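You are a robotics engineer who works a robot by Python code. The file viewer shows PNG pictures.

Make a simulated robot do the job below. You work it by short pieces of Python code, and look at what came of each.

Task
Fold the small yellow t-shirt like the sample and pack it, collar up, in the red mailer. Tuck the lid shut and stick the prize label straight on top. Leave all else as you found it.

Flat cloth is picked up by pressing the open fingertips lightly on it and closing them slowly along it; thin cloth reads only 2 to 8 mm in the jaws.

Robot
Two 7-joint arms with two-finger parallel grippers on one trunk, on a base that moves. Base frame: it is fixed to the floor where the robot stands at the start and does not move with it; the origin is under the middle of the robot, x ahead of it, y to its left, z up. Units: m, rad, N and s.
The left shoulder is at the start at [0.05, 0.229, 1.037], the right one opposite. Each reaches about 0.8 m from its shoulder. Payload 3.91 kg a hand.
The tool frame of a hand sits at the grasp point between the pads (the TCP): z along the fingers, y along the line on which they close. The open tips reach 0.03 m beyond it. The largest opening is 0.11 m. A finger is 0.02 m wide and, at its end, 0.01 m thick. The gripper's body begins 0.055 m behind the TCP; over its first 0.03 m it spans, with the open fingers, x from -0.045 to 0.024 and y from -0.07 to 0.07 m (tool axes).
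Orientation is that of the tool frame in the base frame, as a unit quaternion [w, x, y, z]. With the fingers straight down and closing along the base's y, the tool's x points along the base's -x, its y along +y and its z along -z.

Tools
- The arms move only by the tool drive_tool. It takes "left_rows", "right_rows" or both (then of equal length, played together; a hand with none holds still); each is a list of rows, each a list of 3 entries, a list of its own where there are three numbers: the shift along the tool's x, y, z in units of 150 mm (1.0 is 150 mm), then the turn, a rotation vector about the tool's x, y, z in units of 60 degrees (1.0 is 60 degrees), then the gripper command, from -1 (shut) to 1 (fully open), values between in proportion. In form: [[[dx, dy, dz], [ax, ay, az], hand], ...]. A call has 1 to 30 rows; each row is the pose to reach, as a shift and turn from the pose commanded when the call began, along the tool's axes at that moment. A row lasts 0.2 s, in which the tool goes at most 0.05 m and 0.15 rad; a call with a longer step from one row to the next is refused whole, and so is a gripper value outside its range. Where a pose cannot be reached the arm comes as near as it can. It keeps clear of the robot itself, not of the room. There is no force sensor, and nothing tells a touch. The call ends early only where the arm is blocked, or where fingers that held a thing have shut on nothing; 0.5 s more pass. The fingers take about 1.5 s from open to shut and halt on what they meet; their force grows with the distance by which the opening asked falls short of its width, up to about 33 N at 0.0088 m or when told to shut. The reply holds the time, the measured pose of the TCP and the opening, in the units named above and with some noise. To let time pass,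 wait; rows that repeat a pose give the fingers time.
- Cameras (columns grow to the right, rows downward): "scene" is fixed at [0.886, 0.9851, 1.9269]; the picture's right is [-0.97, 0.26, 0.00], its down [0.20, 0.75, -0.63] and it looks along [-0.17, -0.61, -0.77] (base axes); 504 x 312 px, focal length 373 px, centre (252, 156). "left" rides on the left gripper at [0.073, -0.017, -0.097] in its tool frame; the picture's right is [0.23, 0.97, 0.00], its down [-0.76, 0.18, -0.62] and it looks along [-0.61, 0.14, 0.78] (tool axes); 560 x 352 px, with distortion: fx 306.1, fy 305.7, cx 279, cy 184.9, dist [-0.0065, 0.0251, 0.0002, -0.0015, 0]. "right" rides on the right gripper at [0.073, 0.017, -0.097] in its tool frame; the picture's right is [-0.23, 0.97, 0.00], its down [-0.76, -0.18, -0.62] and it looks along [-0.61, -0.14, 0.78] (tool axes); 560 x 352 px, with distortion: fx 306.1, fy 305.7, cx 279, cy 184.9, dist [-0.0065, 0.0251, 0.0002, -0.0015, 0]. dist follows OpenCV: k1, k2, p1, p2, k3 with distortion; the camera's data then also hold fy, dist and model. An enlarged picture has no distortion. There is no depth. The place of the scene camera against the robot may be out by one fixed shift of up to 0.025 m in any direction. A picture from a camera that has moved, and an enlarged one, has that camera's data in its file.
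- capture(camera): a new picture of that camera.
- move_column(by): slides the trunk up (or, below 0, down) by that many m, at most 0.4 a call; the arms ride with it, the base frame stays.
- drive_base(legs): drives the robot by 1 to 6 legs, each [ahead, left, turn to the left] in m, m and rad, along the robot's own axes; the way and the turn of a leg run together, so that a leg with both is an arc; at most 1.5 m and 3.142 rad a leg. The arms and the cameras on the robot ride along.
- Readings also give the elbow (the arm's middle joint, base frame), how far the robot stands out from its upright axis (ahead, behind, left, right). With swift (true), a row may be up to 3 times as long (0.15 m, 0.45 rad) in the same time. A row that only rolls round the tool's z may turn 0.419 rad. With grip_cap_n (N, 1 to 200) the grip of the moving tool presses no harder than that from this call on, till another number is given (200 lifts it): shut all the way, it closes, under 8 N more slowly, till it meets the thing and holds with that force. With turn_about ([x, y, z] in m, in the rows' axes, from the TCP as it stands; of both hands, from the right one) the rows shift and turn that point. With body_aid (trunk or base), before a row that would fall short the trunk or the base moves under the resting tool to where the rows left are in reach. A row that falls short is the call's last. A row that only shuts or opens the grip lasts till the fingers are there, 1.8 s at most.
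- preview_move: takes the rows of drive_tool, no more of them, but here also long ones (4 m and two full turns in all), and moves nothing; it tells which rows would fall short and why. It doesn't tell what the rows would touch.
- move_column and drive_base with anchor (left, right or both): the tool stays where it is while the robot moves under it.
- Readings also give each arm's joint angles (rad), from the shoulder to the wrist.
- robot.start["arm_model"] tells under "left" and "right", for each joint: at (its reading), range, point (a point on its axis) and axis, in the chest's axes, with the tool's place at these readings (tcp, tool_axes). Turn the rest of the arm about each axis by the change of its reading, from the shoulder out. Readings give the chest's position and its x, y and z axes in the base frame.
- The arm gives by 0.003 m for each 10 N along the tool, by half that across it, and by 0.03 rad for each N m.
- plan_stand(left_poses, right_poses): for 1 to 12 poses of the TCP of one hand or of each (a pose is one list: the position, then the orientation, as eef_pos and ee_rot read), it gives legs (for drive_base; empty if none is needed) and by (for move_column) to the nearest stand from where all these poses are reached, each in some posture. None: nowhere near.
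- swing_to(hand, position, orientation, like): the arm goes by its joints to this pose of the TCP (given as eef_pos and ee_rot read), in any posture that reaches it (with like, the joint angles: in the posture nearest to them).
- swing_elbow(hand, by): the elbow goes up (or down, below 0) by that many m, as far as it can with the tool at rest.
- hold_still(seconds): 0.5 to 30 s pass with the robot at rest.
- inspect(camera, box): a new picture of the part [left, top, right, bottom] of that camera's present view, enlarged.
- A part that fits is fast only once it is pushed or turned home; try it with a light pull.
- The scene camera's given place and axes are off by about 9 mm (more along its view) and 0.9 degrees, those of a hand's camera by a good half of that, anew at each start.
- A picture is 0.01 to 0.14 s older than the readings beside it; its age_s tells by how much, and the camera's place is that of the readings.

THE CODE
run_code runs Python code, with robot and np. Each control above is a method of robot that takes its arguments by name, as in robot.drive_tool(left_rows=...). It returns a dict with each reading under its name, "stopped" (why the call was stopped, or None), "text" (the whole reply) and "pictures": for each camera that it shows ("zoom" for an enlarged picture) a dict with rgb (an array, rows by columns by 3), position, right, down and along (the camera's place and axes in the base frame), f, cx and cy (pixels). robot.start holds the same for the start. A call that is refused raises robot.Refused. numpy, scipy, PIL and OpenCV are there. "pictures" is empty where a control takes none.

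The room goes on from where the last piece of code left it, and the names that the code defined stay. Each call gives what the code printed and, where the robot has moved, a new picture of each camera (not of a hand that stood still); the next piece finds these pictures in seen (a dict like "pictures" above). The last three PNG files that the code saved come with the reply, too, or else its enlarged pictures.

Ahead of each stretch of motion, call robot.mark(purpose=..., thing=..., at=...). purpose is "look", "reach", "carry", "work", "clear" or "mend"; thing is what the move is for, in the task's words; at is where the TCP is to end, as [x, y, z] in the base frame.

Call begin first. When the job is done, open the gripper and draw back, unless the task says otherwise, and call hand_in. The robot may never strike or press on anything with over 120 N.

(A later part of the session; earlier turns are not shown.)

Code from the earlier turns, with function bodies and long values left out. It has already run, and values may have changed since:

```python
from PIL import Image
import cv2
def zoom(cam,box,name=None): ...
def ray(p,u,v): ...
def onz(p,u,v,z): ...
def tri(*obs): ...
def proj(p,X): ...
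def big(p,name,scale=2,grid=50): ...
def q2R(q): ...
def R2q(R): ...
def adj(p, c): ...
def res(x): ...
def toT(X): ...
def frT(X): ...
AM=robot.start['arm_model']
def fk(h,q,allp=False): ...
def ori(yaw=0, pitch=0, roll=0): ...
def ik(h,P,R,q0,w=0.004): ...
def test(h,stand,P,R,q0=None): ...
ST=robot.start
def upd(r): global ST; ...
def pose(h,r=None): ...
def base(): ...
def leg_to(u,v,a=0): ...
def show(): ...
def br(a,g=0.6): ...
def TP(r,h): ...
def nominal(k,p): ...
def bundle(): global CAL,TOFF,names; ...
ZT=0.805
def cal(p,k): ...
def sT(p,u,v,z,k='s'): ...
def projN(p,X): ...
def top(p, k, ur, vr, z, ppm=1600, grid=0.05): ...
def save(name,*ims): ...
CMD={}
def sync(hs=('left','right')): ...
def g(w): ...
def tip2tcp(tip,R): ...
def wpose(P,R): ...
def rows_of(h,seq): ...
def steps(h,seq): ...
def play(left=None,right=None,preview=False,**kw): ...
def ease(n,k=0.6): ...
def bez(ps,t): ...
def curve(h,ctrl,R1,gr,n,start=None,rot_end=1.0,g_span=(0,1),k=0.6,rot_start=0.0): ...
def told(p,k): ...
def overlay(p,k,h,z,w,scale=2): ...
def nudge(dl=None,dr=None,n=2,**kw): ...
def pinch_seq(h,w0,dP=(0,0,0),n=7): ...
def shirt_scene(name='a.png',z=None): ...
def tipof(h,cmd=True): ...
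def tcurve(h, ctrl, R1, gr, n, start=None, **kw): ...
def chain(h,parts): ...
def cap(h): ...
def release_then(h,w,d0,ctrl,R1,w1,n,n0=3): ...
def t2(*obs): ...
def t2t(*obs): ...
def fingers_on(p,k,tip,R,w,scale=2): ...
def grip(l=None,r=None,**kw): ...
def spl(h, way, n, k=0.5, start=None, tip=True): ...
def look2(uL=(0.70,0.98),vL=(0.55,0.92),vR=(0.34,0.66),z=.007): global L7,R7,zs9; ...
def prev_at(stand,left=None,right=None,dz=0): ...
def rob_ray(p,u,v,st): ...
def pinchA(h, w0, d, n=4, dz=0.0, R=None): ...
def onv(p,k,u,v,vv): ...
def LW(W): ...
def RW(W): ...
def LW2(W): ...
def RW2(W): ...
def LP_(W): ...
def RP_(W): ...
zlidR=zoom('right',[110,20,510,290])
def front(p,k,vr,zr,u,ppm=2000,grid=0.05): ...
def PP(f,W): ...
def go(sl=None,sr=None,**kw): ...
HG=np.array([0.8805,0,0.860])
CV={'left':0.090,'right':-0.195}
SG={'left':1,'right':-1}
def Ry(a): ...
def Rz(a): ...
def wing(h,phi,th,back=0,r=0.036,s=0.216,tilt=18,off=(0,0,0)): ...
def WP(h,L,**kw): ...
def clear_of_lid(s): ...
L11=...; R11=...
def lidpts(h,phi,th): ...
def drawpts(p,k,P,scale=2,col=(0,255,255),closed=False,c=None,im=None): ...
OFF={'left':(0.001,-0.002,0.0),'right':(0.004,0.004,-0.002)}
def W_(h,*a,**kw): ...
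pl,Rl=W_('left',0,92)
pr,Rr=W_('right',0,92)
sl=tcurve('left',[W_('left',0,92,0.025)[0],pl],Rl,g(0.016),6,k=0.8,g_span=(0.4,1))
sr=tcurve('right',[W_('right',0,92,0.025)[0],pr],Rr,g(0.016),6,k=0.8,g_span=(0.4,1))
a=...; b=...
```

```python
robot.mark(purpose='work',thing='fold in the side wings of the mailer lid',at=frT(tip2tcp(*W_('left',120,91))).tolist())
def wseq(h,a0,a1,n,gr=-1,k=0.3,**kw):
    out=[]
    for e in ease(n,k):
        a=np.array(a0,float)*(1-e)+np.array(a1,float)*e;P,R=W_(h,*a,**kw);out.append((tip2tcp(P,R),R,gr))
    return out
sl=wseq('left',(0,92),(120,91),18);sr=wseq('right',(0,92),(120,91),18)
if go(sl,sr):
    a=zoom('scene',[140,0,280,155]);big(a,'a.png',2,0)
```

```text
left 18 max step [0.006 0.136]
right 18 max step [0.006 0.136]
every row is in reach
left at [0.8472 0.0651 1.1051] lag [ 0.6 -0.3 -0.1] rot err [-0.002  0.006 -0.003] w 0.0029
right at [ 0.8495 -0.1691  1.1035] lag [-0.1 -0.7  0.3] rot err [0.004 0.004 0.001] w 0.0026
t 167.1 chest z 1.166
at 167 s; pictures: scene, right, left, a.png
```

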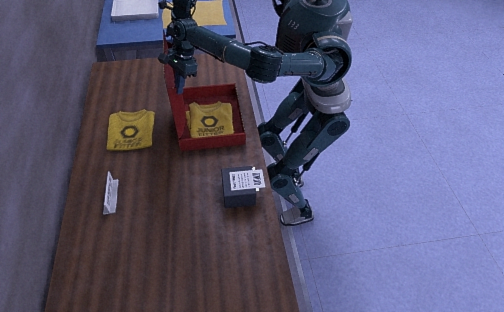

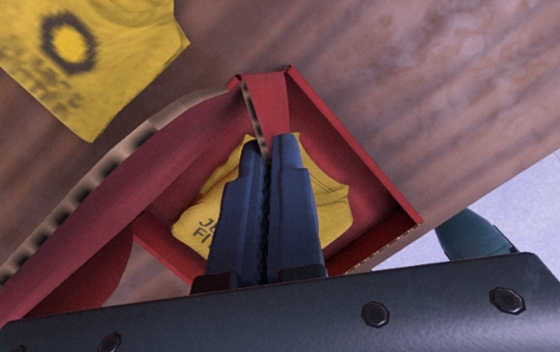

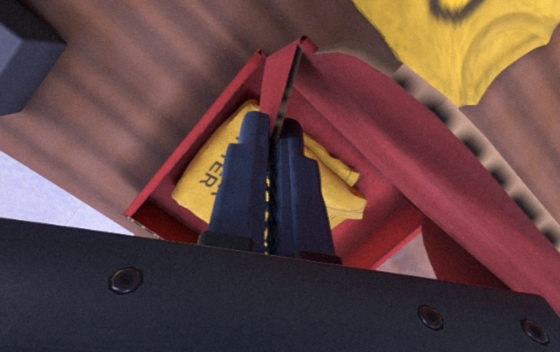

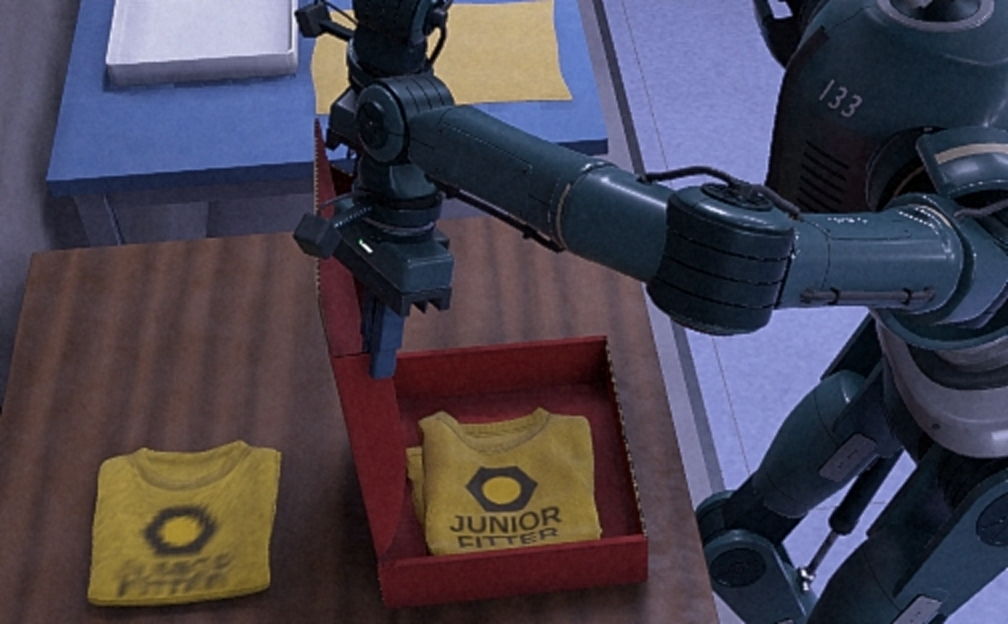

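```python
sl=wseq('left',(120,91),(88,91),6);sr=wseq('right',(120,91),(88,91),6)
gs=[-1,-1,g(0.014),g(0.022),g(0.03),g(0.032)]
sl=[(P,R,gg) for (P,R,_),gg in zip(sl,gs)];sr=[(P,R,gg) for (P,R,_),gg in zip(sr,gs)]
if go(sl,sr):
    a=zoom('left',[180,10,380,160]);b=zoom('right',[170,30,370,180])
    ia=drawpts(a,'l',np.array(lidpts('left',90,91))+OFF['left']);ia=drawpts(a,'l',np.array(lidpts('left',70,91))+OFF['left'],col=(0,255,0),im=ia)
    ib=drawpts(b,'r',np.array(lidpts('right',90,91))+OFF['right']);ib=drawpts(b,'r',np.array(lidpts('right',70,91))+OFF['right'],col=(0,255,0),im=ib)
    save('a.png',ia[:,200:900],ib[:,200:900])
```

```text
left 6 max step [0.005 0.107]
right 6 max step [0.005 0.107]
every row is in reach
left at [0.8408 0.089  1.1064] lag [ 0.3 -0.6  1.1] rot err [-0.    -0.001 -0.007] w 0.0304
right at [ 0.8428 -0.1921  1.1043] lag [-0.8  0.5  1. ] rot err [-0.002 -0.003 -0.002] w 0.0304
t 168.7 chest z 1.1655
at 169 s; pictures: scene, right, left, a.png
```

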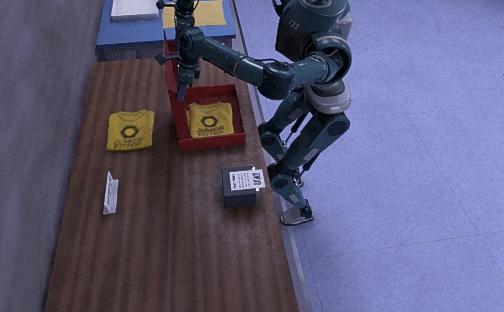

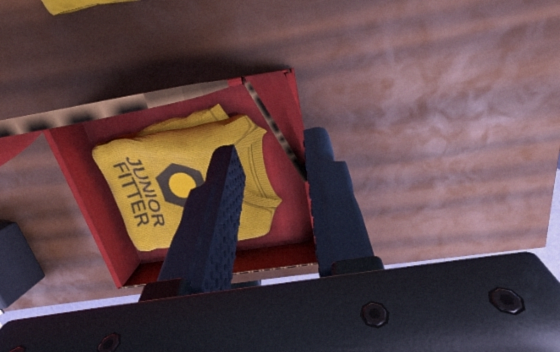

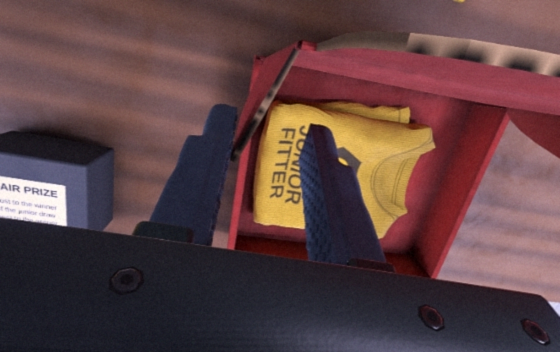

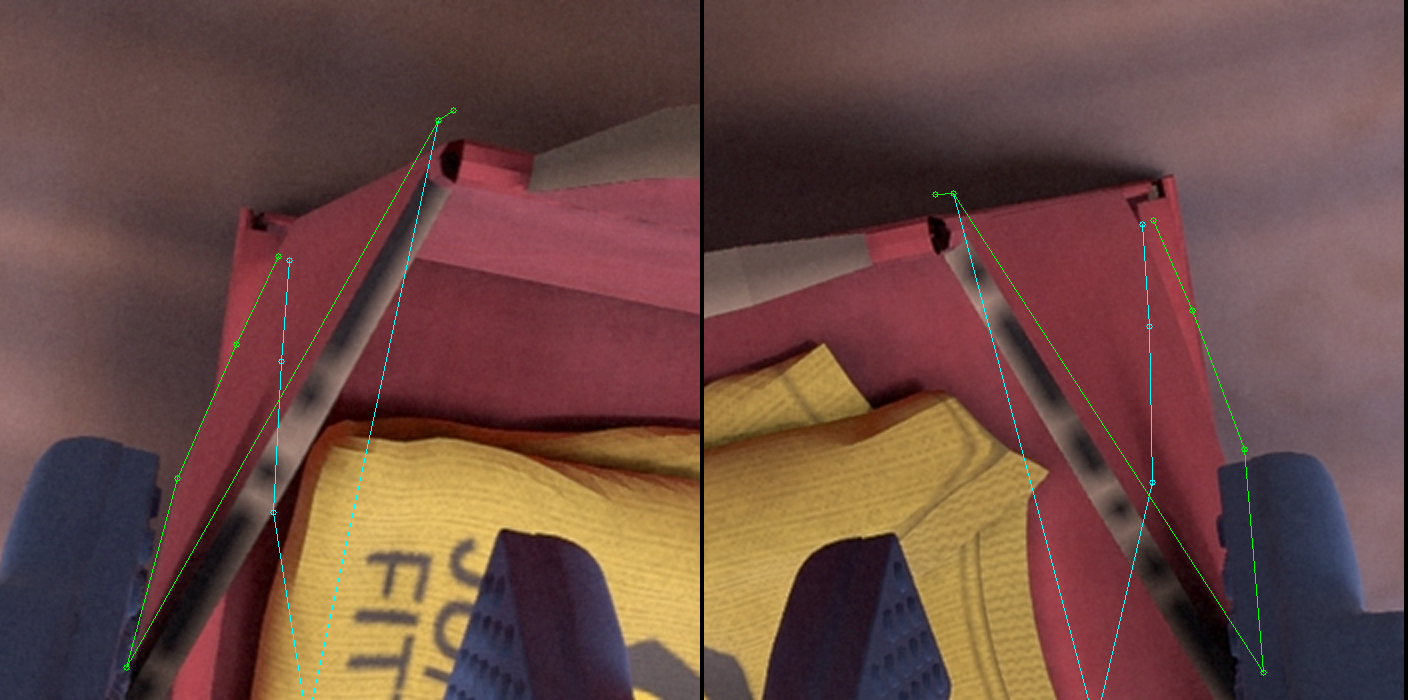

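```python
robot.mark(purpose='reach',thing='front tuck flap of the mailer lid',at=frT([0.914,-0.06,1.173]).tolist())
sr=wseq('right',(88,91),(58,91),6);gs=[g(0.028),g(0.024),g(0.02),g(0.016),-1,-1]
sr=[(P,R,gg) for (P,R,_),gg in zip(sr,gs)]
VF=-0.06
def nearfinger(N,p_,w,yaw=270):
    # tip-centre pose that puts the near finger's end at N=(u,z)
    R=ori(yaw,p_);ax=np.array([np.cos(np.radians(p_)),0,np.sin(np.radians(p_))])
    return np.array([N[0],VF,N[1]])+ax*(w/2+0.005),R,g(w)
p1,R1=W_('left',88,91,0.055)
sl=spl('left',[(p1,R1,g(0.03)),([0.84,0.06,1.182],ori(203,17),g(0.03)),([0.875,-0.01,1.20],ori(232,16),g(0.03)),([0.915,-0.052,1.188],ori(260,15),g(0.03)),nearfinger((0.905,1.141),15,0.03)],17,k=0.2)
sr+=[sr[-1]]*(len(sl)-len(sr))
if go(sl,sr):
    a=zoom('scene',[140,0,280,155]);big(a,'a.png',2,0);show()
```

```text
step too long left [0.03  0.166]
at 169 s; pictures: none, as the robot has not moved
```

```python
sl=spl('left',[(p1,R1,g(0.03)),([0.84,0.06,1.182],ori(203,17),g(0.03)),([0.875,-0.01,1.20],ori(230,16),g(0.03)),([0.915,-0.052,1.188],ori(255,15),g(0.03)),nearfinger((0.905,1.141),15,0.03)],19,k=0.2)
sr=sr[:6]+[sr[5]]*13
if go(sl,sr):
    a=zoom('scene',[140,0,280,155]);big(a,'a.png',2,0);show()
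```

```text
left 19 max step [0.027 0.138]
right 19 max step [0.005 0.1  ]
every row is in reach
left at [ 0.9158 -0.0608  1.1762] lag [-0.8 -0.8  1. ] rot err [-0.     0.005 -0.006] w 0.0302
right at [ 0.8498 -0.215   1.1039] lag [-0.6 -0.1  0.7] rot err [ 0.002 -0.003 -0.   ] w 0.0026
t 172.9 chest z 1.1669
left [ 0.9158 -0.0608  1.1762] z-axis [ 0.254 -0.002 -0.967] y-axis [ 0.967 -0.006  0.254] w 0.0302 q [ 2.1   0.12 -1.93  0.93 -1.15  1.48  2.31]
right [ 0.8498 -0.215   1.1039] z-axis [ 0.248  0.166 -0.954] y-axis [ 0.53  -0.848 -0.01 ] w 0.0026 q [ 2.    0.53 -1.81  1.56 -1.32  1.29  0.45]
base [ 0.3174 -0.1203  0.0021] chest z 1.1669 t 172.9
at 173 s; pictures: scene, right, left, a.png
```

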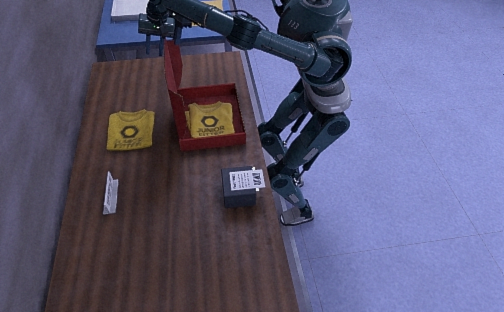

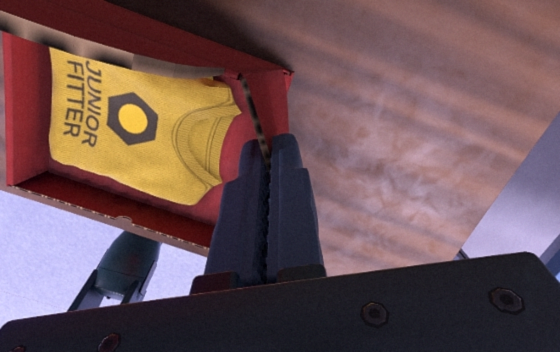

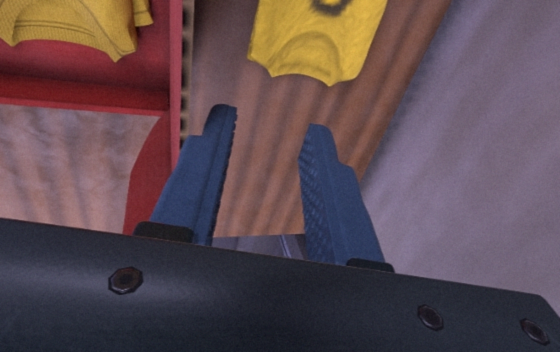

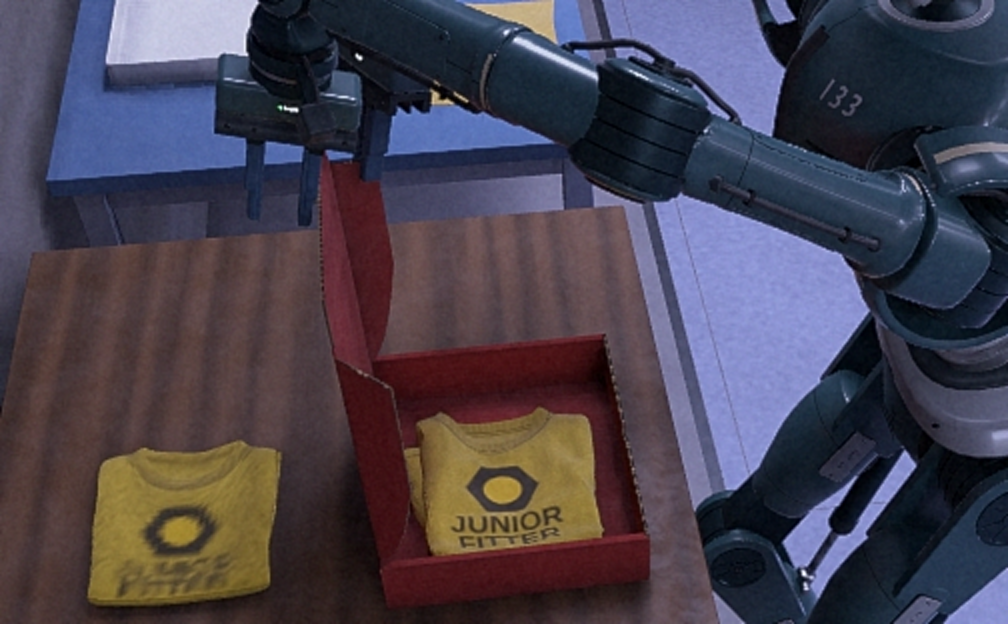

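```python
a=zoom('scene',[155,75,215,150])
im=None
for ph,col in((40,(255,255,0)),(55,(0,255,0)),(70,(0,255,255))):
    im=drawpts(a,'s',lidpts('left',ph,91),col=col,im=im)
Image.fromarray(im).save('a.png')
for n,(u,v) in dict(c=(391,388),cr=(336,358)).items(): print(n,sT(zoom('scene',[140,0,280,155]),u/2,v/2,1.087 if n=='c' else 1.104))
```

```text
c [0.8403 0.1094 1.087 ]
cr [0.8821 0.0859 1.104 ]
at 173 s; pictures: a.png
```

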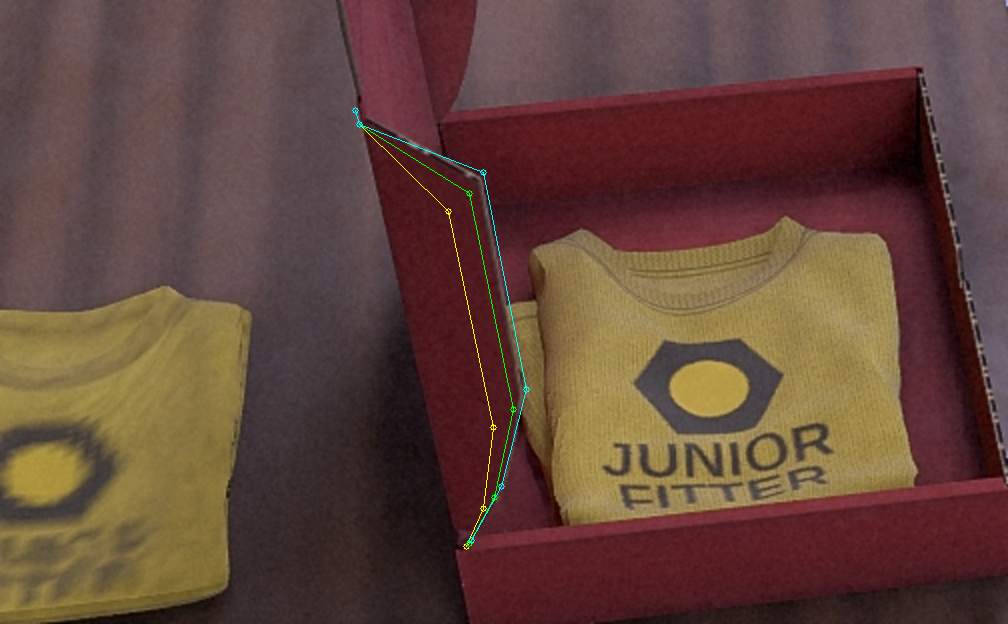

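```python
robot.mark(purpose='work',thing='crease the front tuck flap of the lid',at=frT([0.88,VF,1.10]).tolist())
W=[nearfinger((0.886,1.143),14,0.034),nearfinger((0.864,1.140),12,0.04),nearfinger((0.852,1.126),9,0.046),nearfinger((0.848,1.110),6,0.05),nearfinger((0.845,1.090),3,0.052),nearfinger((0.849,1.074),1,0.05)]
sl=spl('left',W,16,k=0.3)
if go(sl):
    a=zoom('scene',[140,0,280,155]);big(a,'a.png',2,0);b=cap('right')
```

```text
left 16 max step [0.009 0.023]
every row is in reach
left at [ 0.8765 -0.0618  1.1112] lag [-1.9 -1.8  6.7] rot err [-0.005  0.011 -0.006] w 0.0513
t 176.6 chest z 1.1669
at 177 s; pictures: scene, left, a.png
```

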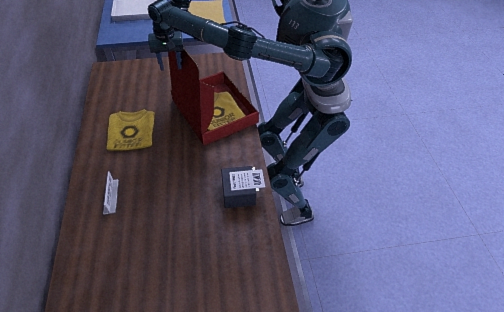

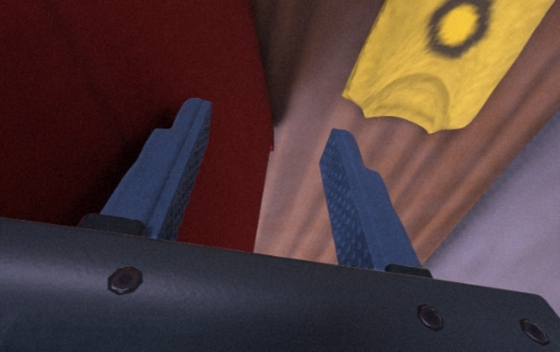

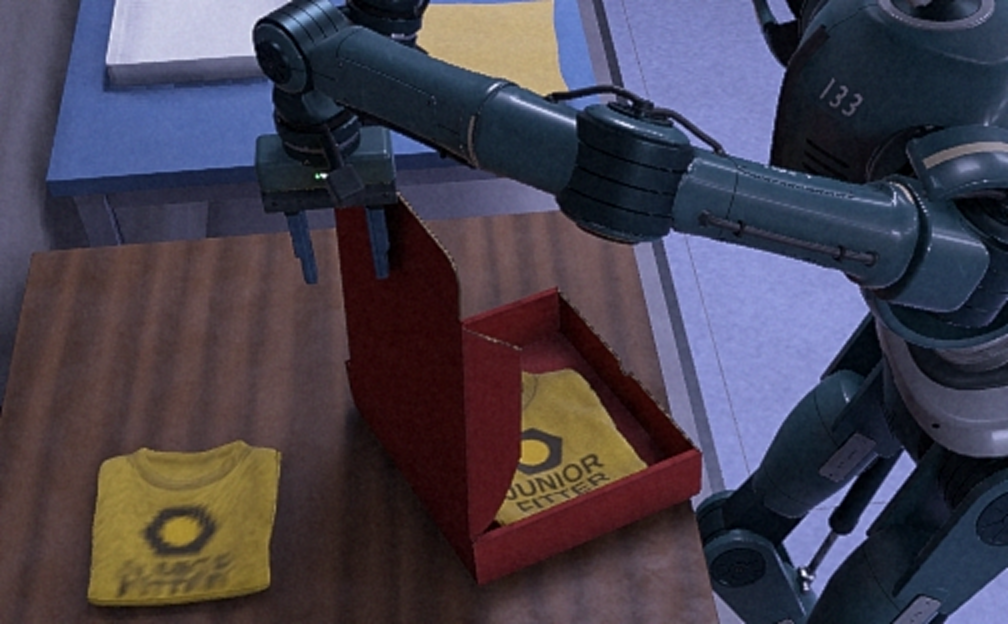

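```python
robot.mark(purpose='mend',thing='red mailer, swung round by the push',at=frT([0.88,VF,1.13]).tolist())
r=nudge([0.003,0,0.022],None,n=3)
zbA=zoom('scene',[160,35,280,155]);big(zbA,'a.png',2,50);R12=cap('right');big(R12,'b.png',2,50)
```

```text
left at [ 0.8806 -0.0612  1.1273] lag [-0.9 -1.2  0.8] rot err [-0.003  0.002 -0.006] w 0.0513
t 177.6 chest z 1.1668
at 178 s; pictures: scene, left, a.png, b.png
```

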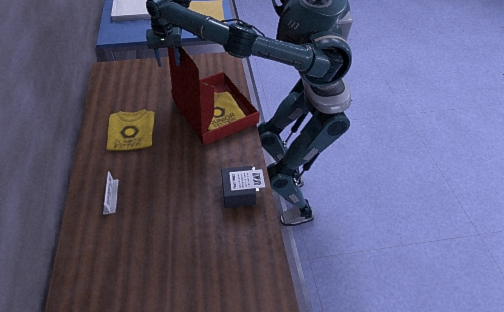

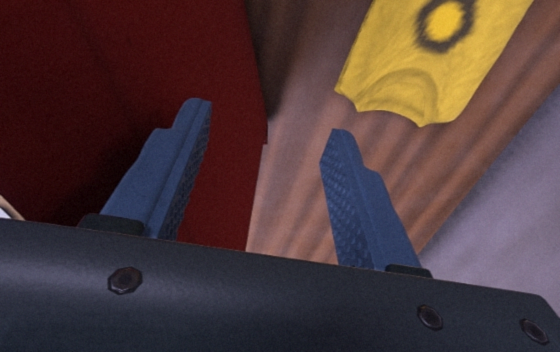

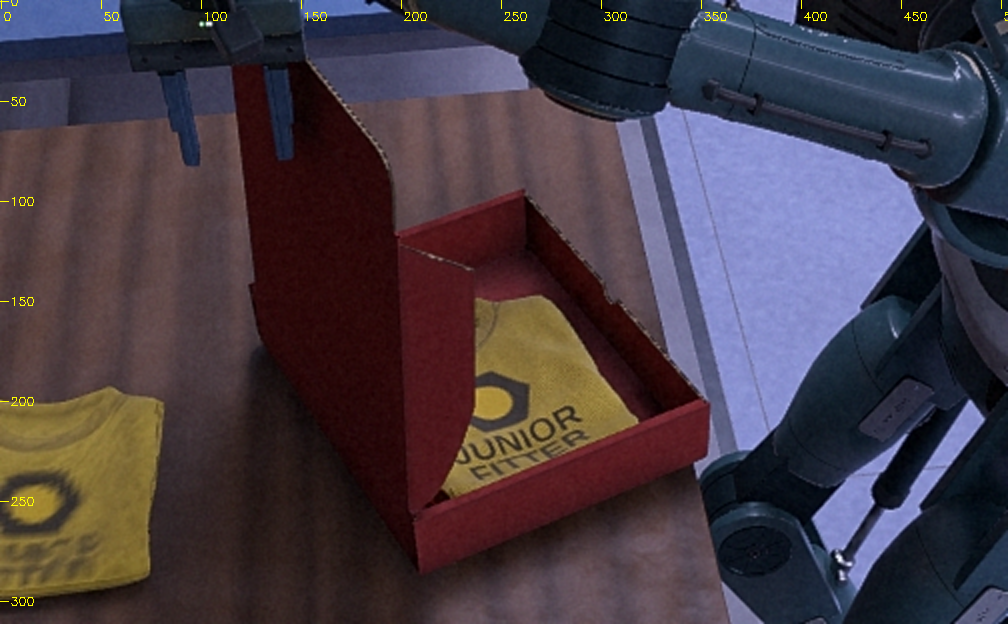

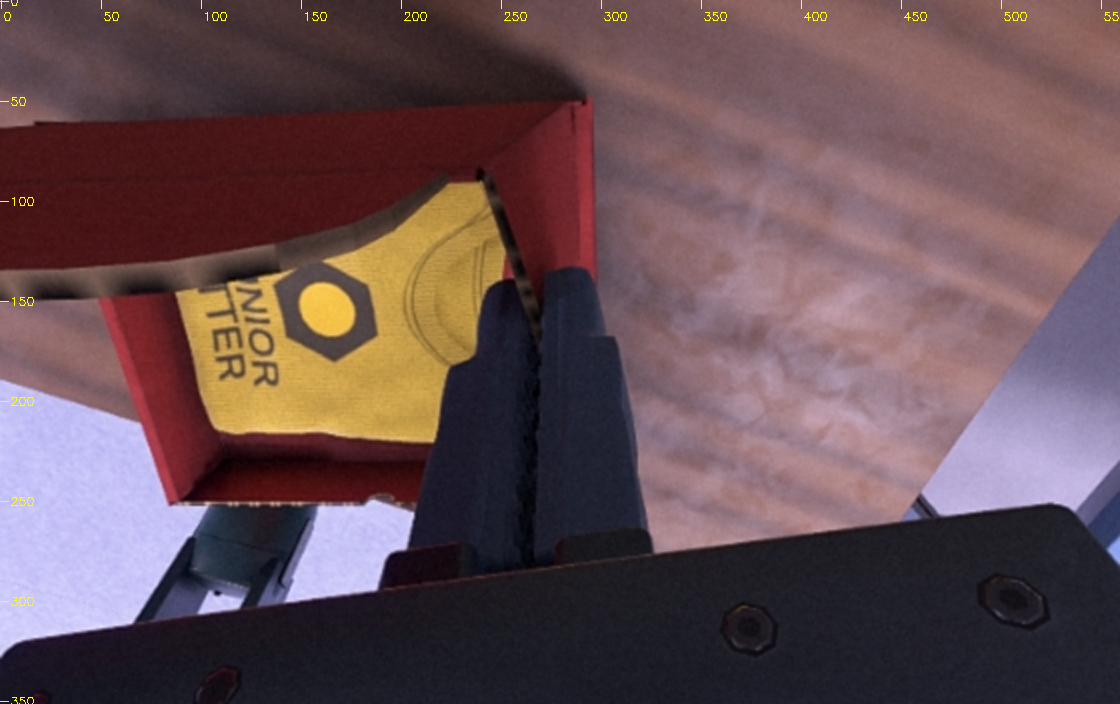

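```python
for n,(u,v,z) in dict(ftp=(354,201,.864),fbp=(353,228,ZT),rbp=(210,286,ZT),rtp=(208,258,.864),ftm=(261,95,.864),rtm=(125,143,.864),cr=(199,120,1.107),wc=(236,135,1.087)).items(): print(n,sT(zbA,u,v,z))
print(sT(R12,296,48,.864,'r'),sT(R12,85,251,.864,'r'),sT(R12,240,86,1.104,'r'))
print(tipof('right',False))
```

```text
ftp [ 0.5548 -0.01    0.864 ]
fbp [ 0.5548 -0.0095  0.805 ]
rbp [0.7905 0.0819 0.805 ]
rtp [0.7882 0.0792 0.864 ]
ftm [ 0.6704 -0.2932  0.864 ]
rtm [ 0.9047 -0.1982  0.864 ]
cr [0.7772 0.0638 1.107 ]
wc [0.7317 0.076  1.087 ]
[ 0.9076 -0.1966  0.864 ] [ 0.5551 -0.0043  0.864 ] [ 0.8831 -0.1922  1.104 ]
[ 0.8573 -0.2099  1.0757]
at 178 s; pictures: none, as the robot has not moved
```

```python
a=zoom('right',[235,35,330,95]);b=zoom('scene',[190,110,240,148])
save('a.png',br(a['rgb'],.6),br(b['rgb'],.6))
save('b.png',br(front(zlidR,'r',(0.06,0.16),(0.84,0.98),0.881,5000,0.01),.8),br(front(zlidR,'r',(-0.26,-0.16),(0.84,0.98),0.881,5000,0.01),.8))
```

```text
at 178 s; pictures: a.png, b.png
```

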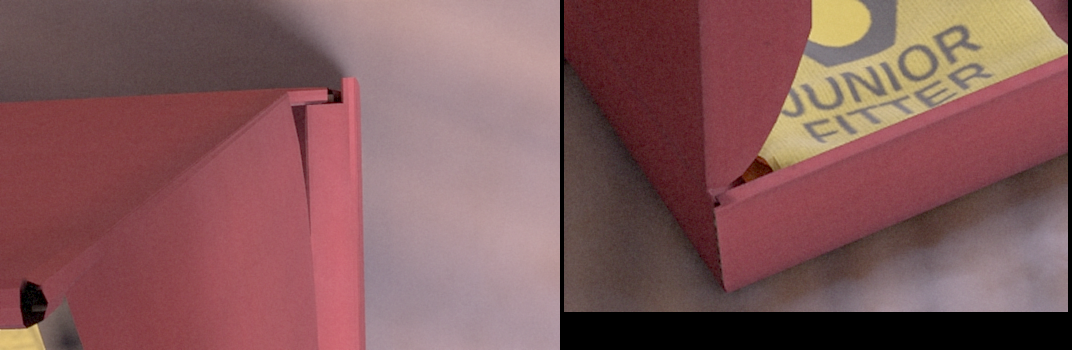

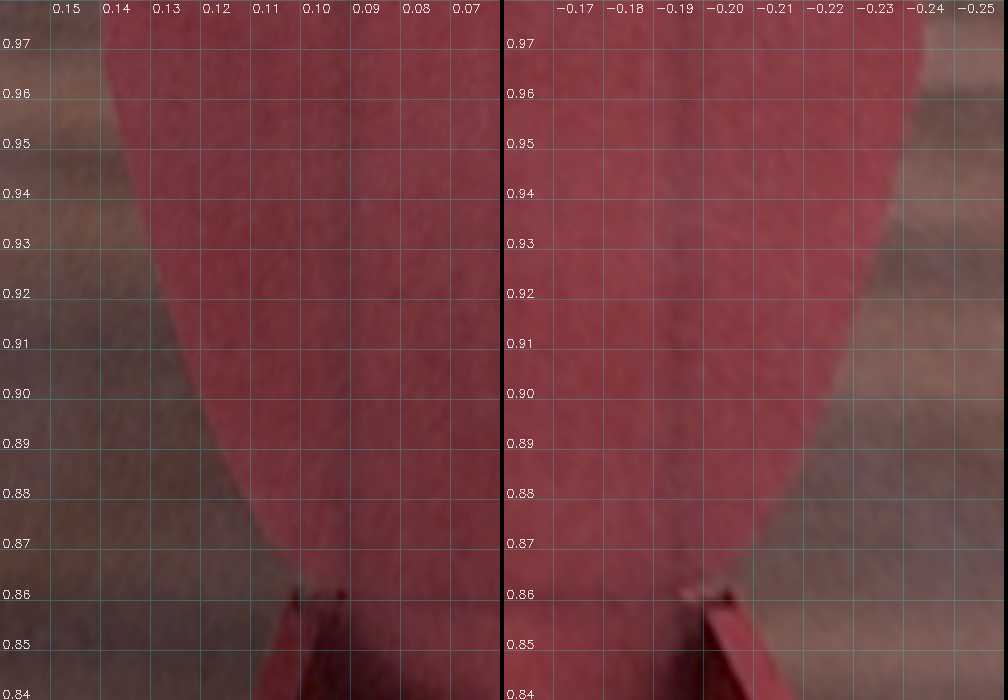

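```python
PIV=np.array([0.883,-0.192,0.0]);psi=22.4
def flap_pose(psi,th,phi,r=0.024,dv=0.14,piv=PIV,zc=1.110):
    # pinch on the tuck flap; piv is the top of the right wing's crease
    C=piv+Rz(psi)@np.array([0,dv,0])+[0,0,zc]
    M=Rz(psi)@Ry(th-90-phi)
    return C+M@np.array([0,0,r]),M@ori(270,0)
P1,R1=flap_pose(psi,86,0,r=0.075);P2,R2=flap_pose(psi,86,0,r=0.06)
sl=spl('left',[([0.882,-0.06,1.145],ori(272,2),g(0.045)),([0.868,-0.06,1.185],ori(279,1),g(0.036)),(P1+[0.008,0,0.004],ori(288,-2),g(0.03)),(P2,R2,g(0.03))],10,k=0.3)
if go(sl):
    a=zoom('left',[150,0,400,200])
    E=[flap_pose(psi,86,0,r=0.051,dv=d)[0] for d in(0.10,0.14,0.18)];Cc=[flap_pose(psi,86,0,r=0.0,dv=d)[0] for d in(0.10,0.14,0.18)]
    Image.fromarray(drawpts(a,'l',Cc,col=(0,255,0),im=drawpts(a,'l',E))).save('a.png')
```

```text
left 10 max step [0.023 0.077]
every row is in reach
left at [ 0.8228 -0.0649  1.2011] lag [-1.   0.   1.3] rot err [-0.008  0.001 -0.005] w 0.0304
t 180.0 chest z 1.1661
at 180 s; pictures: scene, left, a.png
```

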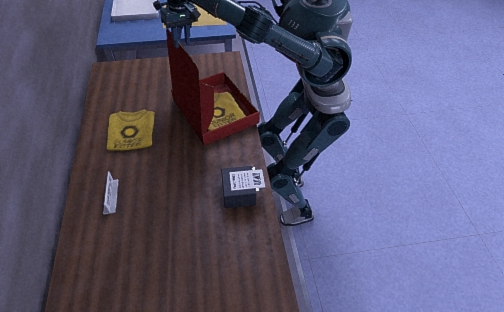

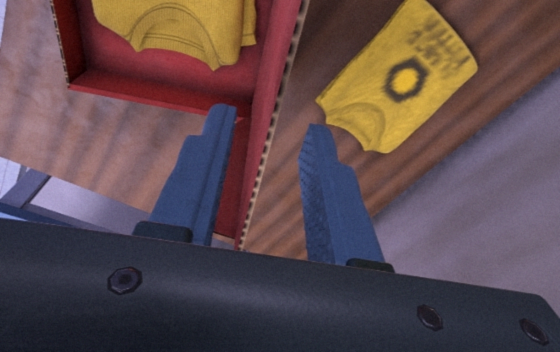

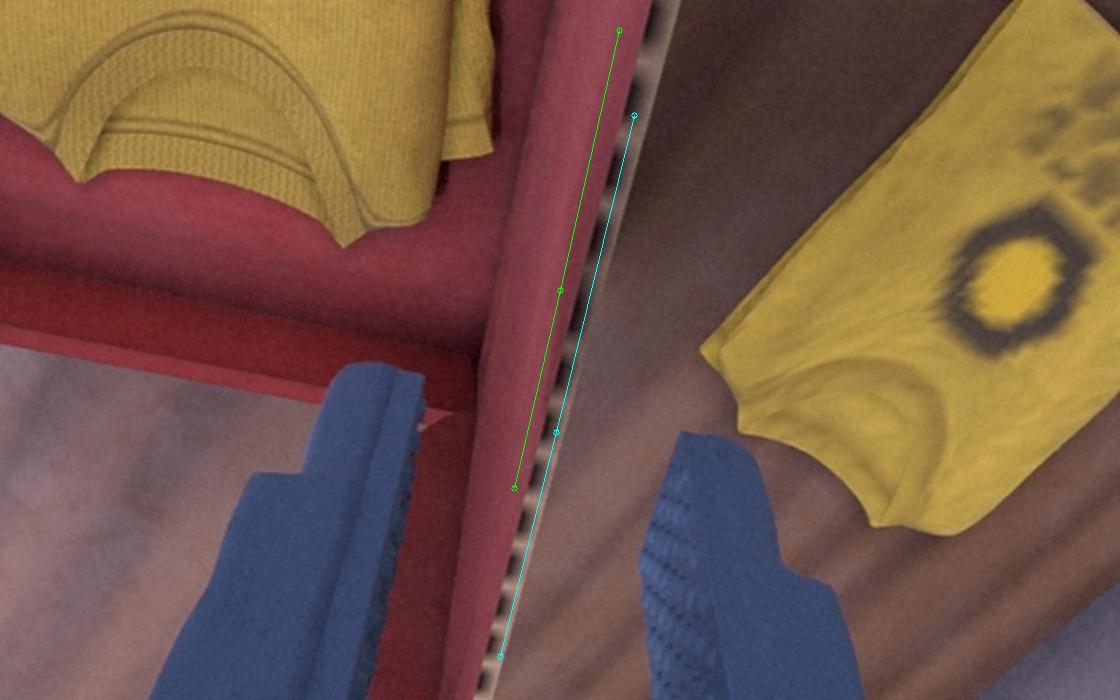

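```python
P2,R2=flap_pose(psi,86,0,r=0.022)
sl=tcurve('left',[P2],R2,g(0.015),5,k=0.8,g_span=(0.4,1))
if go(sl):
    r=grip(-1,-1,grip_cap_n=12)
    robot.mark(purpose='mend',thing='swing the red mailer back square',at=frT(tip2tcp(*flap_pose(0,86,0,r=0.022))).tolist())
    def fseq(a0,a1,n,gr=-1,k=0.5,**kw):
        out=[]
        for e in ease(n,k):
            a=np.array(a0,float)*(1-e)+np.array(a1,float)*e;P,R=flap_pose(*a,r=0.022,**kw);out.append((tip2tcp(P,R),R,gr))
        return out
    if ST['left_width']>0.001 and go(fseq((psi,86,0),(0,86,0),9,k=0.8)):
        zbA=zoom('scene',[160,35,280,155]);big(zbA,'a.png',2,50)
        play(fseq((0,86,0),(0,86,140),14,k=0),preview=True)
```

```text
left 5 max step [0.011 0.   ]
every row is in reach
left at [ 0.8258 -0.0646  1.1627] lag [-0.5 -0.7  0.8] rot err [ 0.    -0.    -0.004] w 0.0154
t 181.5 chest z 1.1661
left at [ 0.8258 -0.0643  1.1628] lag [-0.5 -0.4  0.9] rot err [-0.     0.003 -0.004] w 0.0026
right at [ 0.8504 -0.2157  1.1035] lag [ 0.  -0.7  0.3] rot err [ 0.     0.003 -0.   ] w 0.0023
t 182.8 chest z 1.1661
left 9 max step [0.009 0.063]
every row is in reach
left at [ 0.8793 -0.0528  1.1628] lag [-0.  -0.8  0.9] rot err [ 0.001  0.002 -0.003] w 0.0026
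t 185.0 chest z 1.1661
left 14 max step [0.009 0.175]
left hand would fall short: row 8, 9, 10, 11, 12, 13, 14 (row 8: joint 5, 7 at its end (1 is at the shoulder); short by 0.012 m and 0.192 rad; another posture of the arm reaches the last pose; with body_aid the robot looks for a place from which the rows are in reach)
at 185 s; pictures: scene, left, a.png
```

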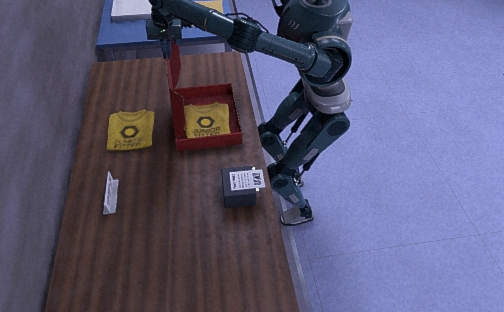

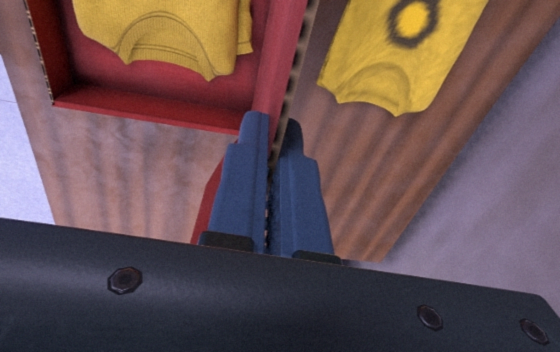

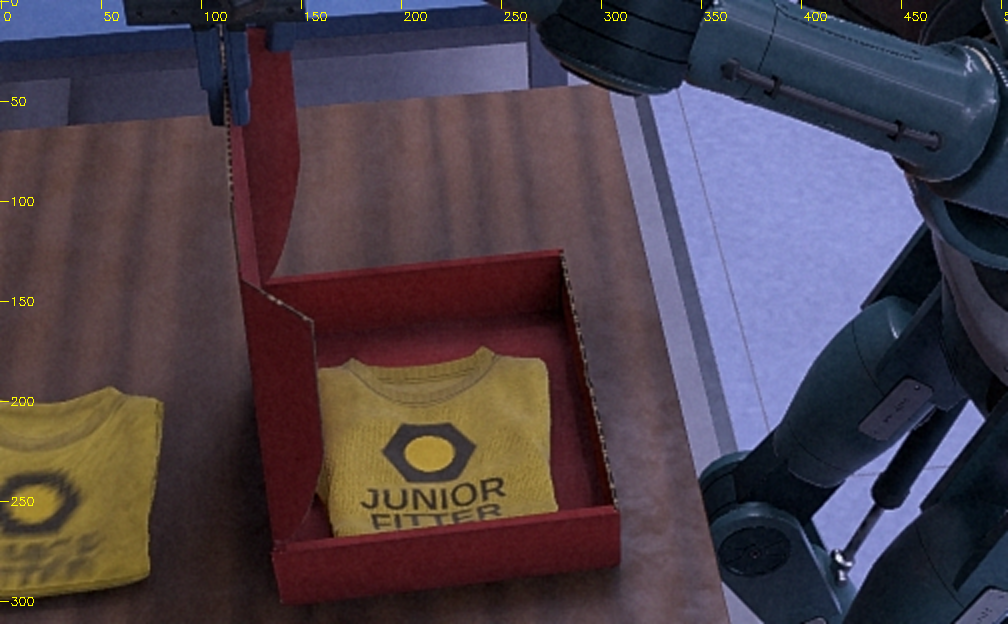

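```python
show()
def all_postures(h,stand,P,R,N=24):
    # scan joint 1 values for solutions
    sols=[];rng=np.random.default_rng(0);lo,hi=np.array(AM[h]['range']).T
    for i in range(N):
        q,e=ik(h,np.array(P)-stand,R,lo+(hi-lo)*rng.random(7),w=0.001)
        if e<1e-3: sols.append(q)
    return sols
st=np.array([0.3174,-0.1203,1.166])
for ph in(0,45,80,110,135):
    P,R=flap_pose(0,86,ph,r=0.022);S=all_postures('left',st,tip2tcp(P,R),R)
    print(ph)
    for q in sorted(S,key=lambda q:fk('left',q,True)[2][3][2])[::2]: print('  ',q.round(2),(fk('left',q,True)[2][3]+st).round(2))
```

```text
left [ 0.8793 -0.0528  1.1628] z-axis [ 0.068  0.001 -0.998] y-axis [ 0.998 -0.003  0.068] w 0.0026 q [ 2.1   0.15 -1.93  0.98 -1.04  1.61  2.32]
right [ 0.8502 -0.2156  1.1033] z-axis [ 0.241  0.161 -0.957] y-axis [ 0.528 -0.849 -0.01 ] w 0.0026 q [ 2.    0.52 -1.81  1.55 -1.31  1.3   0.45]
base [ 0.3174 -0.1203  0.0021] chest z 1.1661 t 185.0
0
   [ 1.74  0.16 -1.17  0.99  1.42 -1.97 -0.75] [0.67 0.14 1.22]
   [ 1.74  0.16 -1.17  0.99  1.42 -1.97 -0.75] [0.67 0.14 1.22]
   [ 2.34 -0.02 -2.53  0.99 -0.45  1.39  2.1 ] [0.6  0.09 1.37]
45
   [ 1.19  0.23 -0.79  1.92 -2.71  1.97  2.48] [0.66 0.17 1.07]
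   [ 1.55  0.45 -1.2   1.92  0.81 -1.73 -0.32] [0.65 0.23 1.17]
   [ 1.78  0.5  -1.47  1.92 -2.17  1.55  2.96] [0.64 0.24 1.23]
80
   [ 0.34 -0.26 -0.46  2.17 -0.58 -1.17 -1.34] [0.48 0.02 0.89]
   [ 0.29 -0.36 -0.41  2.17  2.55  1.1   1.7 ] [ 0.47 -0.01  0.9 ]
   [ 0.76  0.29 -0.88  2.17 -0.37 -1.5  -0.69] [0.58 0.18 0.96]
   [ 2.09  0.34 -2.19  2.17 -2.82  1.54 -2.54] [0.63 0.2  1.3 ]
   [ 2.42  0.   -2.53  2.17  0.51 -1.34  1.06] [0.58 0.1  1.39]
110
   [ 0.15 -0.09 -0.49  1.98 -1.35 -0.46 -0.47] [0.43 0.07 0.86]
   [ 0.03 -0.36 -0.31  1.98 -1.32 -0.16 -0.7 ] [ 0.4  -0.01  0.88]
   [ 0.03 -0.36 -0.31  1.98  1.83  0.16  2.44] [ 0.4  -0.01  0.88]
   [ 1.24  0.5  -1.74  1.98 -0.82 -1.61  0.18] [0.63 0.24 1.07]
   [ 1.8   0.23 -2.36  1.98  2.82  1.94 -2.45] [0.67 0.16 1.22]
135
   [ 0.23 -0.1  -0.42  1.58 -2.7  -0.69  0.89] [0.46 0.07 0.87]
   [ 0.22 -0.13 -0.38  1.58  0.37  0.68 -2.2 ] [0.45 0.06 0.87]
   [ 0.28 -0.   -0.52  1.58  0.65  0.75 -2.39] [0.47 0.1  0.87]
   [ 0.17 -0.28 -0.23  1.58  0.01  0.65 -1.94] [0.44 0.02 0.88]
   [ 0.15 -0.36 -0.15  1.58 -0.19  0.66 -1.8 ] [ 0.43 -0.    0.88]
   [ 0.38  0.14 -0.72  1.58  0.96  0.89 -2.57] [0.5  0.14 0.89]
   [ 0.99  0.42 -1.58  1.58 -1.45 -1.52  0.41] [0.61 0.22 1.  ]
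   [ 1.45  0.27 -2.22  1.58 -0.95 -1.97  0.58] [0.67 0.17 1.12]
at 185 s; pictures: none, as the robot has not moved
```

```python
robot.mark(purpose='work',thing='crease the front tuck flap of the lid',at=frT([0.83,-0.052,1.09]).tolist())
PH1=64
def flap_push(phi,w,r=0.022):
    C=PIV+[0,0.14,1.110];M=Ry(86-90-phi);R=flap_pose(0,86,PH1)[1]
    X=C+M@np.array([0.0013,0,r]);up=Ry(86-90-PH1)@np.array([1,0,0])
    return tip2tcp(X-up*w/2,R),R,g(w)
s1=fseq((0,86,0),(0,86,PH1),10,k=0.3)
s2=[flap_push(ph,w) for ph,w in((67,0.014),(73,0.022),(81,0.03),(90,0.038),(100,0.04),(110,0.04),(120,0.04),(128,0.04),(134,0.04))]
p=play(s1+s2,preview=True)
if 'every row' in p['text']:
    r=play(None,[(*CMD['right'],-1)],grip_cap_n=25)
    r=play(s1)
    a=zoom('scene',[140,0,280,155]);big(a,'a.png',2,0)
```

```text
left 19 max step [0.007 0.13 ]
every row is in reach
right at [ 0.8503 -0.2153  1.1035] lag [-0.  -0.3  0.3] rot err [-0.004  0.004 -0.003] w 0.0023
t 185.5 chest z 1.1661
left at [ 0.8335 -0.0537  1.1326] lag [-1.2 -1.7  3.1] rot err [-0.006 -0.    -0.006] w 0.0026
t 188.1 chest z 1.1638
at 188 s; pictures: scene, left, a.png
```

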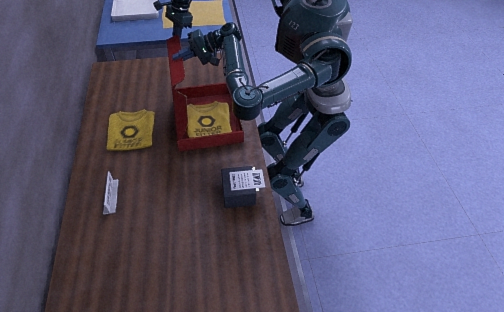

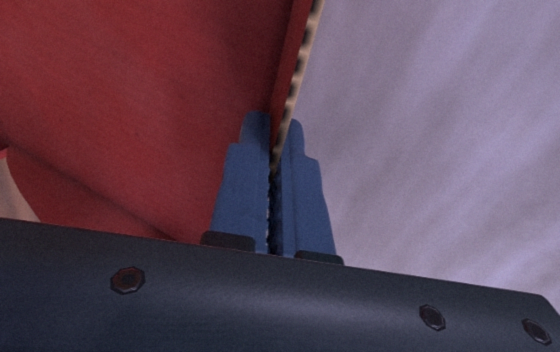

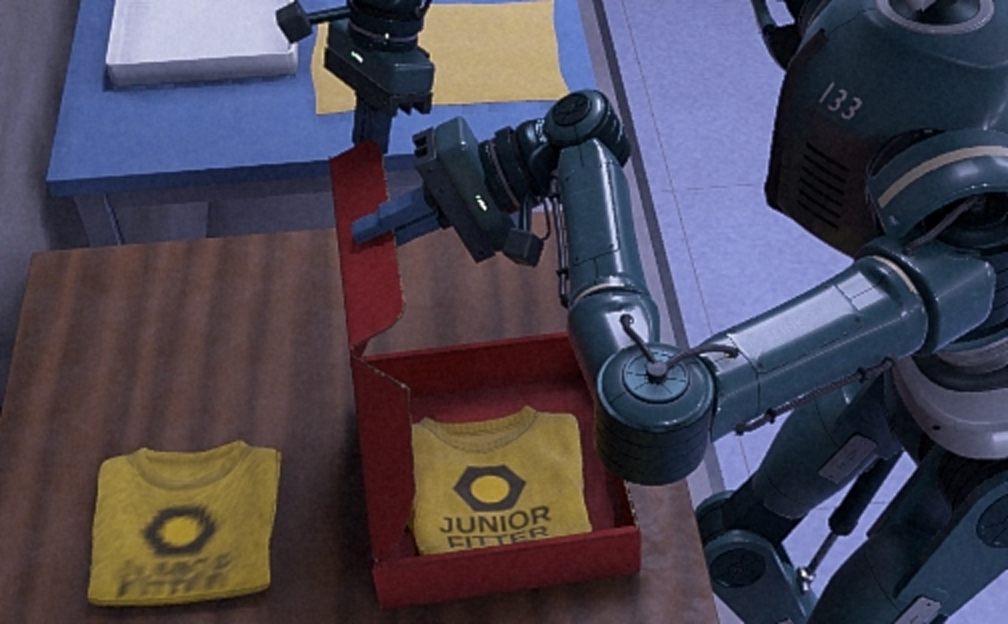

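```python
import inspect as _i
print(HG,CV,OFF,PIV)
show()
```

```text
[0.8805 0.     0.86  ] {'left': 0.09, 'right': -0.195} {'left': (0.001, -0.002, 0.0), 'right': (0.004, 0.004, -0.002)} [ 0.883 -0.192  0.   ]
left [ 0.8335 -0.0537  1.1326] z-axis [ 0.927 -0.008 -0.374] y-axis [0.374 0.003 0.927] w 0.0026 q [ 1.53  0.51 -1.39  2.12 -2.71  1.65  3.01]
right [ 0.85   -0.2151  1.1033] z-axis [ 0.25   0.158 -0.955] y-axis [ 0.528 -0.849 -0.002] w 0.002 q [ 2.01  0.52 -1.81  1.56 -1.32  1.3   0.45]
base [ 0.3174 -0.1203  0.0021] chest z 1.1638 t 188.1
at 188 s; pictures: none, as the robot has not moved
```

```python
for P,R,gg in s2: print(np.round(P+R[:,2]*0.03,4),round(gg,2))
ps=zoom('scene',[140,0,280,155]);pl=cap('left');pr=cap('right')
save('a.png',br(ps['rgb'],.85));big(pl,'b.png');big(pr,'c.png')
```

```text
[ 0.86   -0.052   1.1119] -0.75
[ 0.8577 -0.052   1.106 ] -0.6
[ 0.8556 -0.052   1.0993] -0.45
[ 0.8538 -0.052   1.0921] -0.31
[ 0.8538 -0.052   1.0874] -0.27
[ 0.8549 -0.052   1.0837] -0.27
[ 0.8565 -0.052   1.0802] -0.27
[ 0.8583 -0.052   1.0777] -0.27
[ 0.8598 -0.052   1.076 ] -0.27
at 188 s; pictures: a.png, b.png, c.png
```

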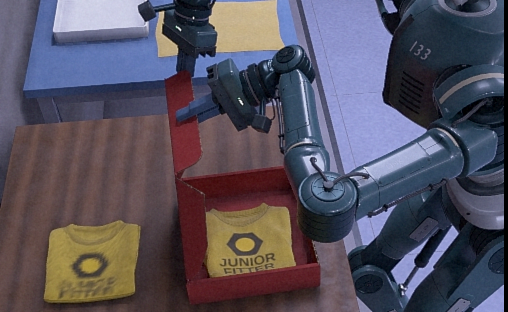

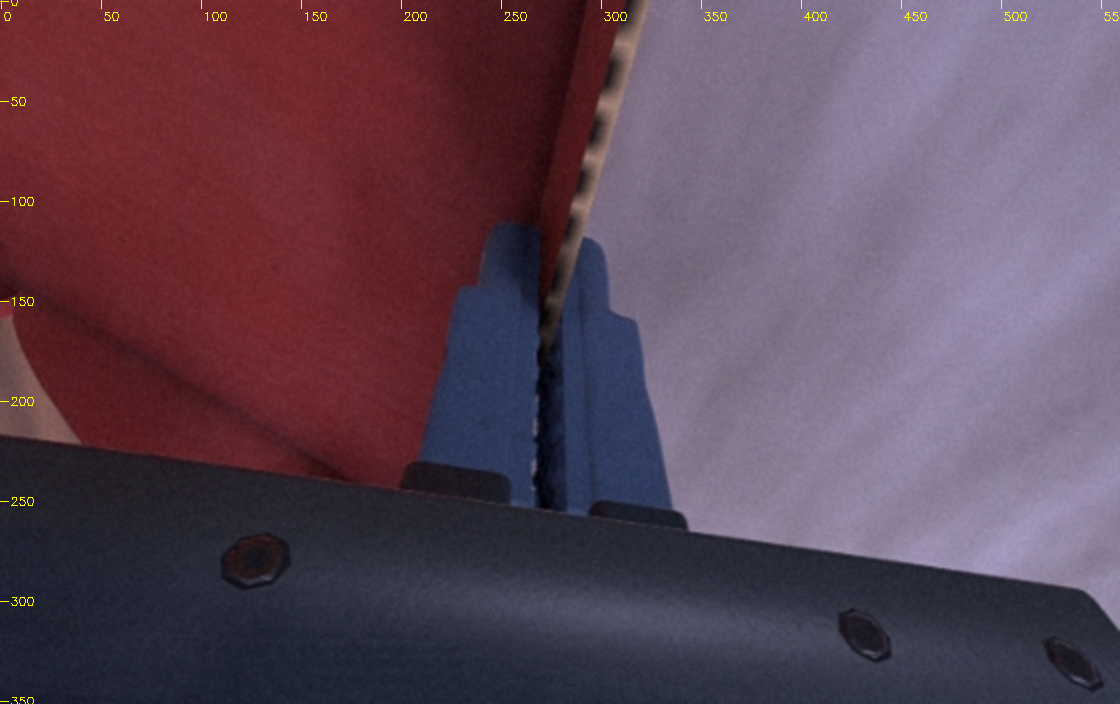

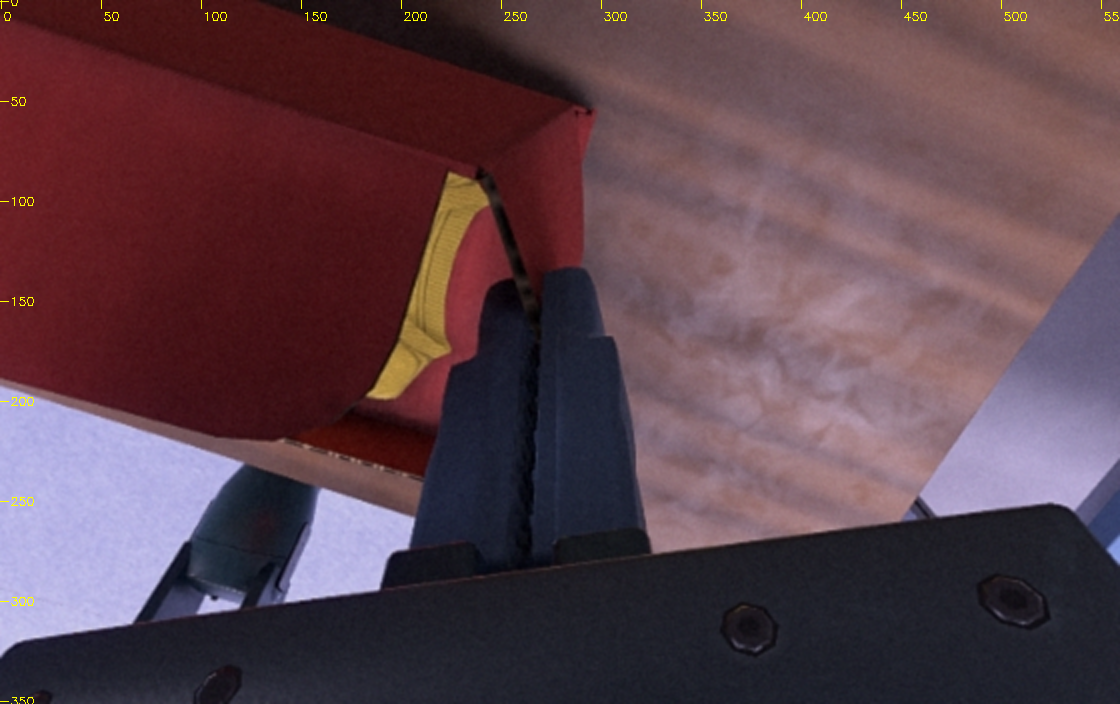

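```python
robot.mark(purpose='work',thing='tuck flap of the red mailer',at=frT(s2[-1][0]).tolist())
play(s2)
ps=zoom('scene',[140,0,280,155]);pl=cap('left');pr=cap('right')
save('a.png',cv2.resize(br(ps['rgb'],.85),None,fx=2,fy=2,interpolation=cv2.INTER_CUBIC));big(pl,'b.png');big(pr,'c.png')
```

```text
left at [ 0.8285 -0.0542  1.097 ] lag [-3.5 -2.2  9.8] rot err [-0.007 -0.033 -0.01 ] w 0.04
t 190.4 chest z 1.1662
at 191 s; pictures: scene, left, a.png, b.png, c.png
```

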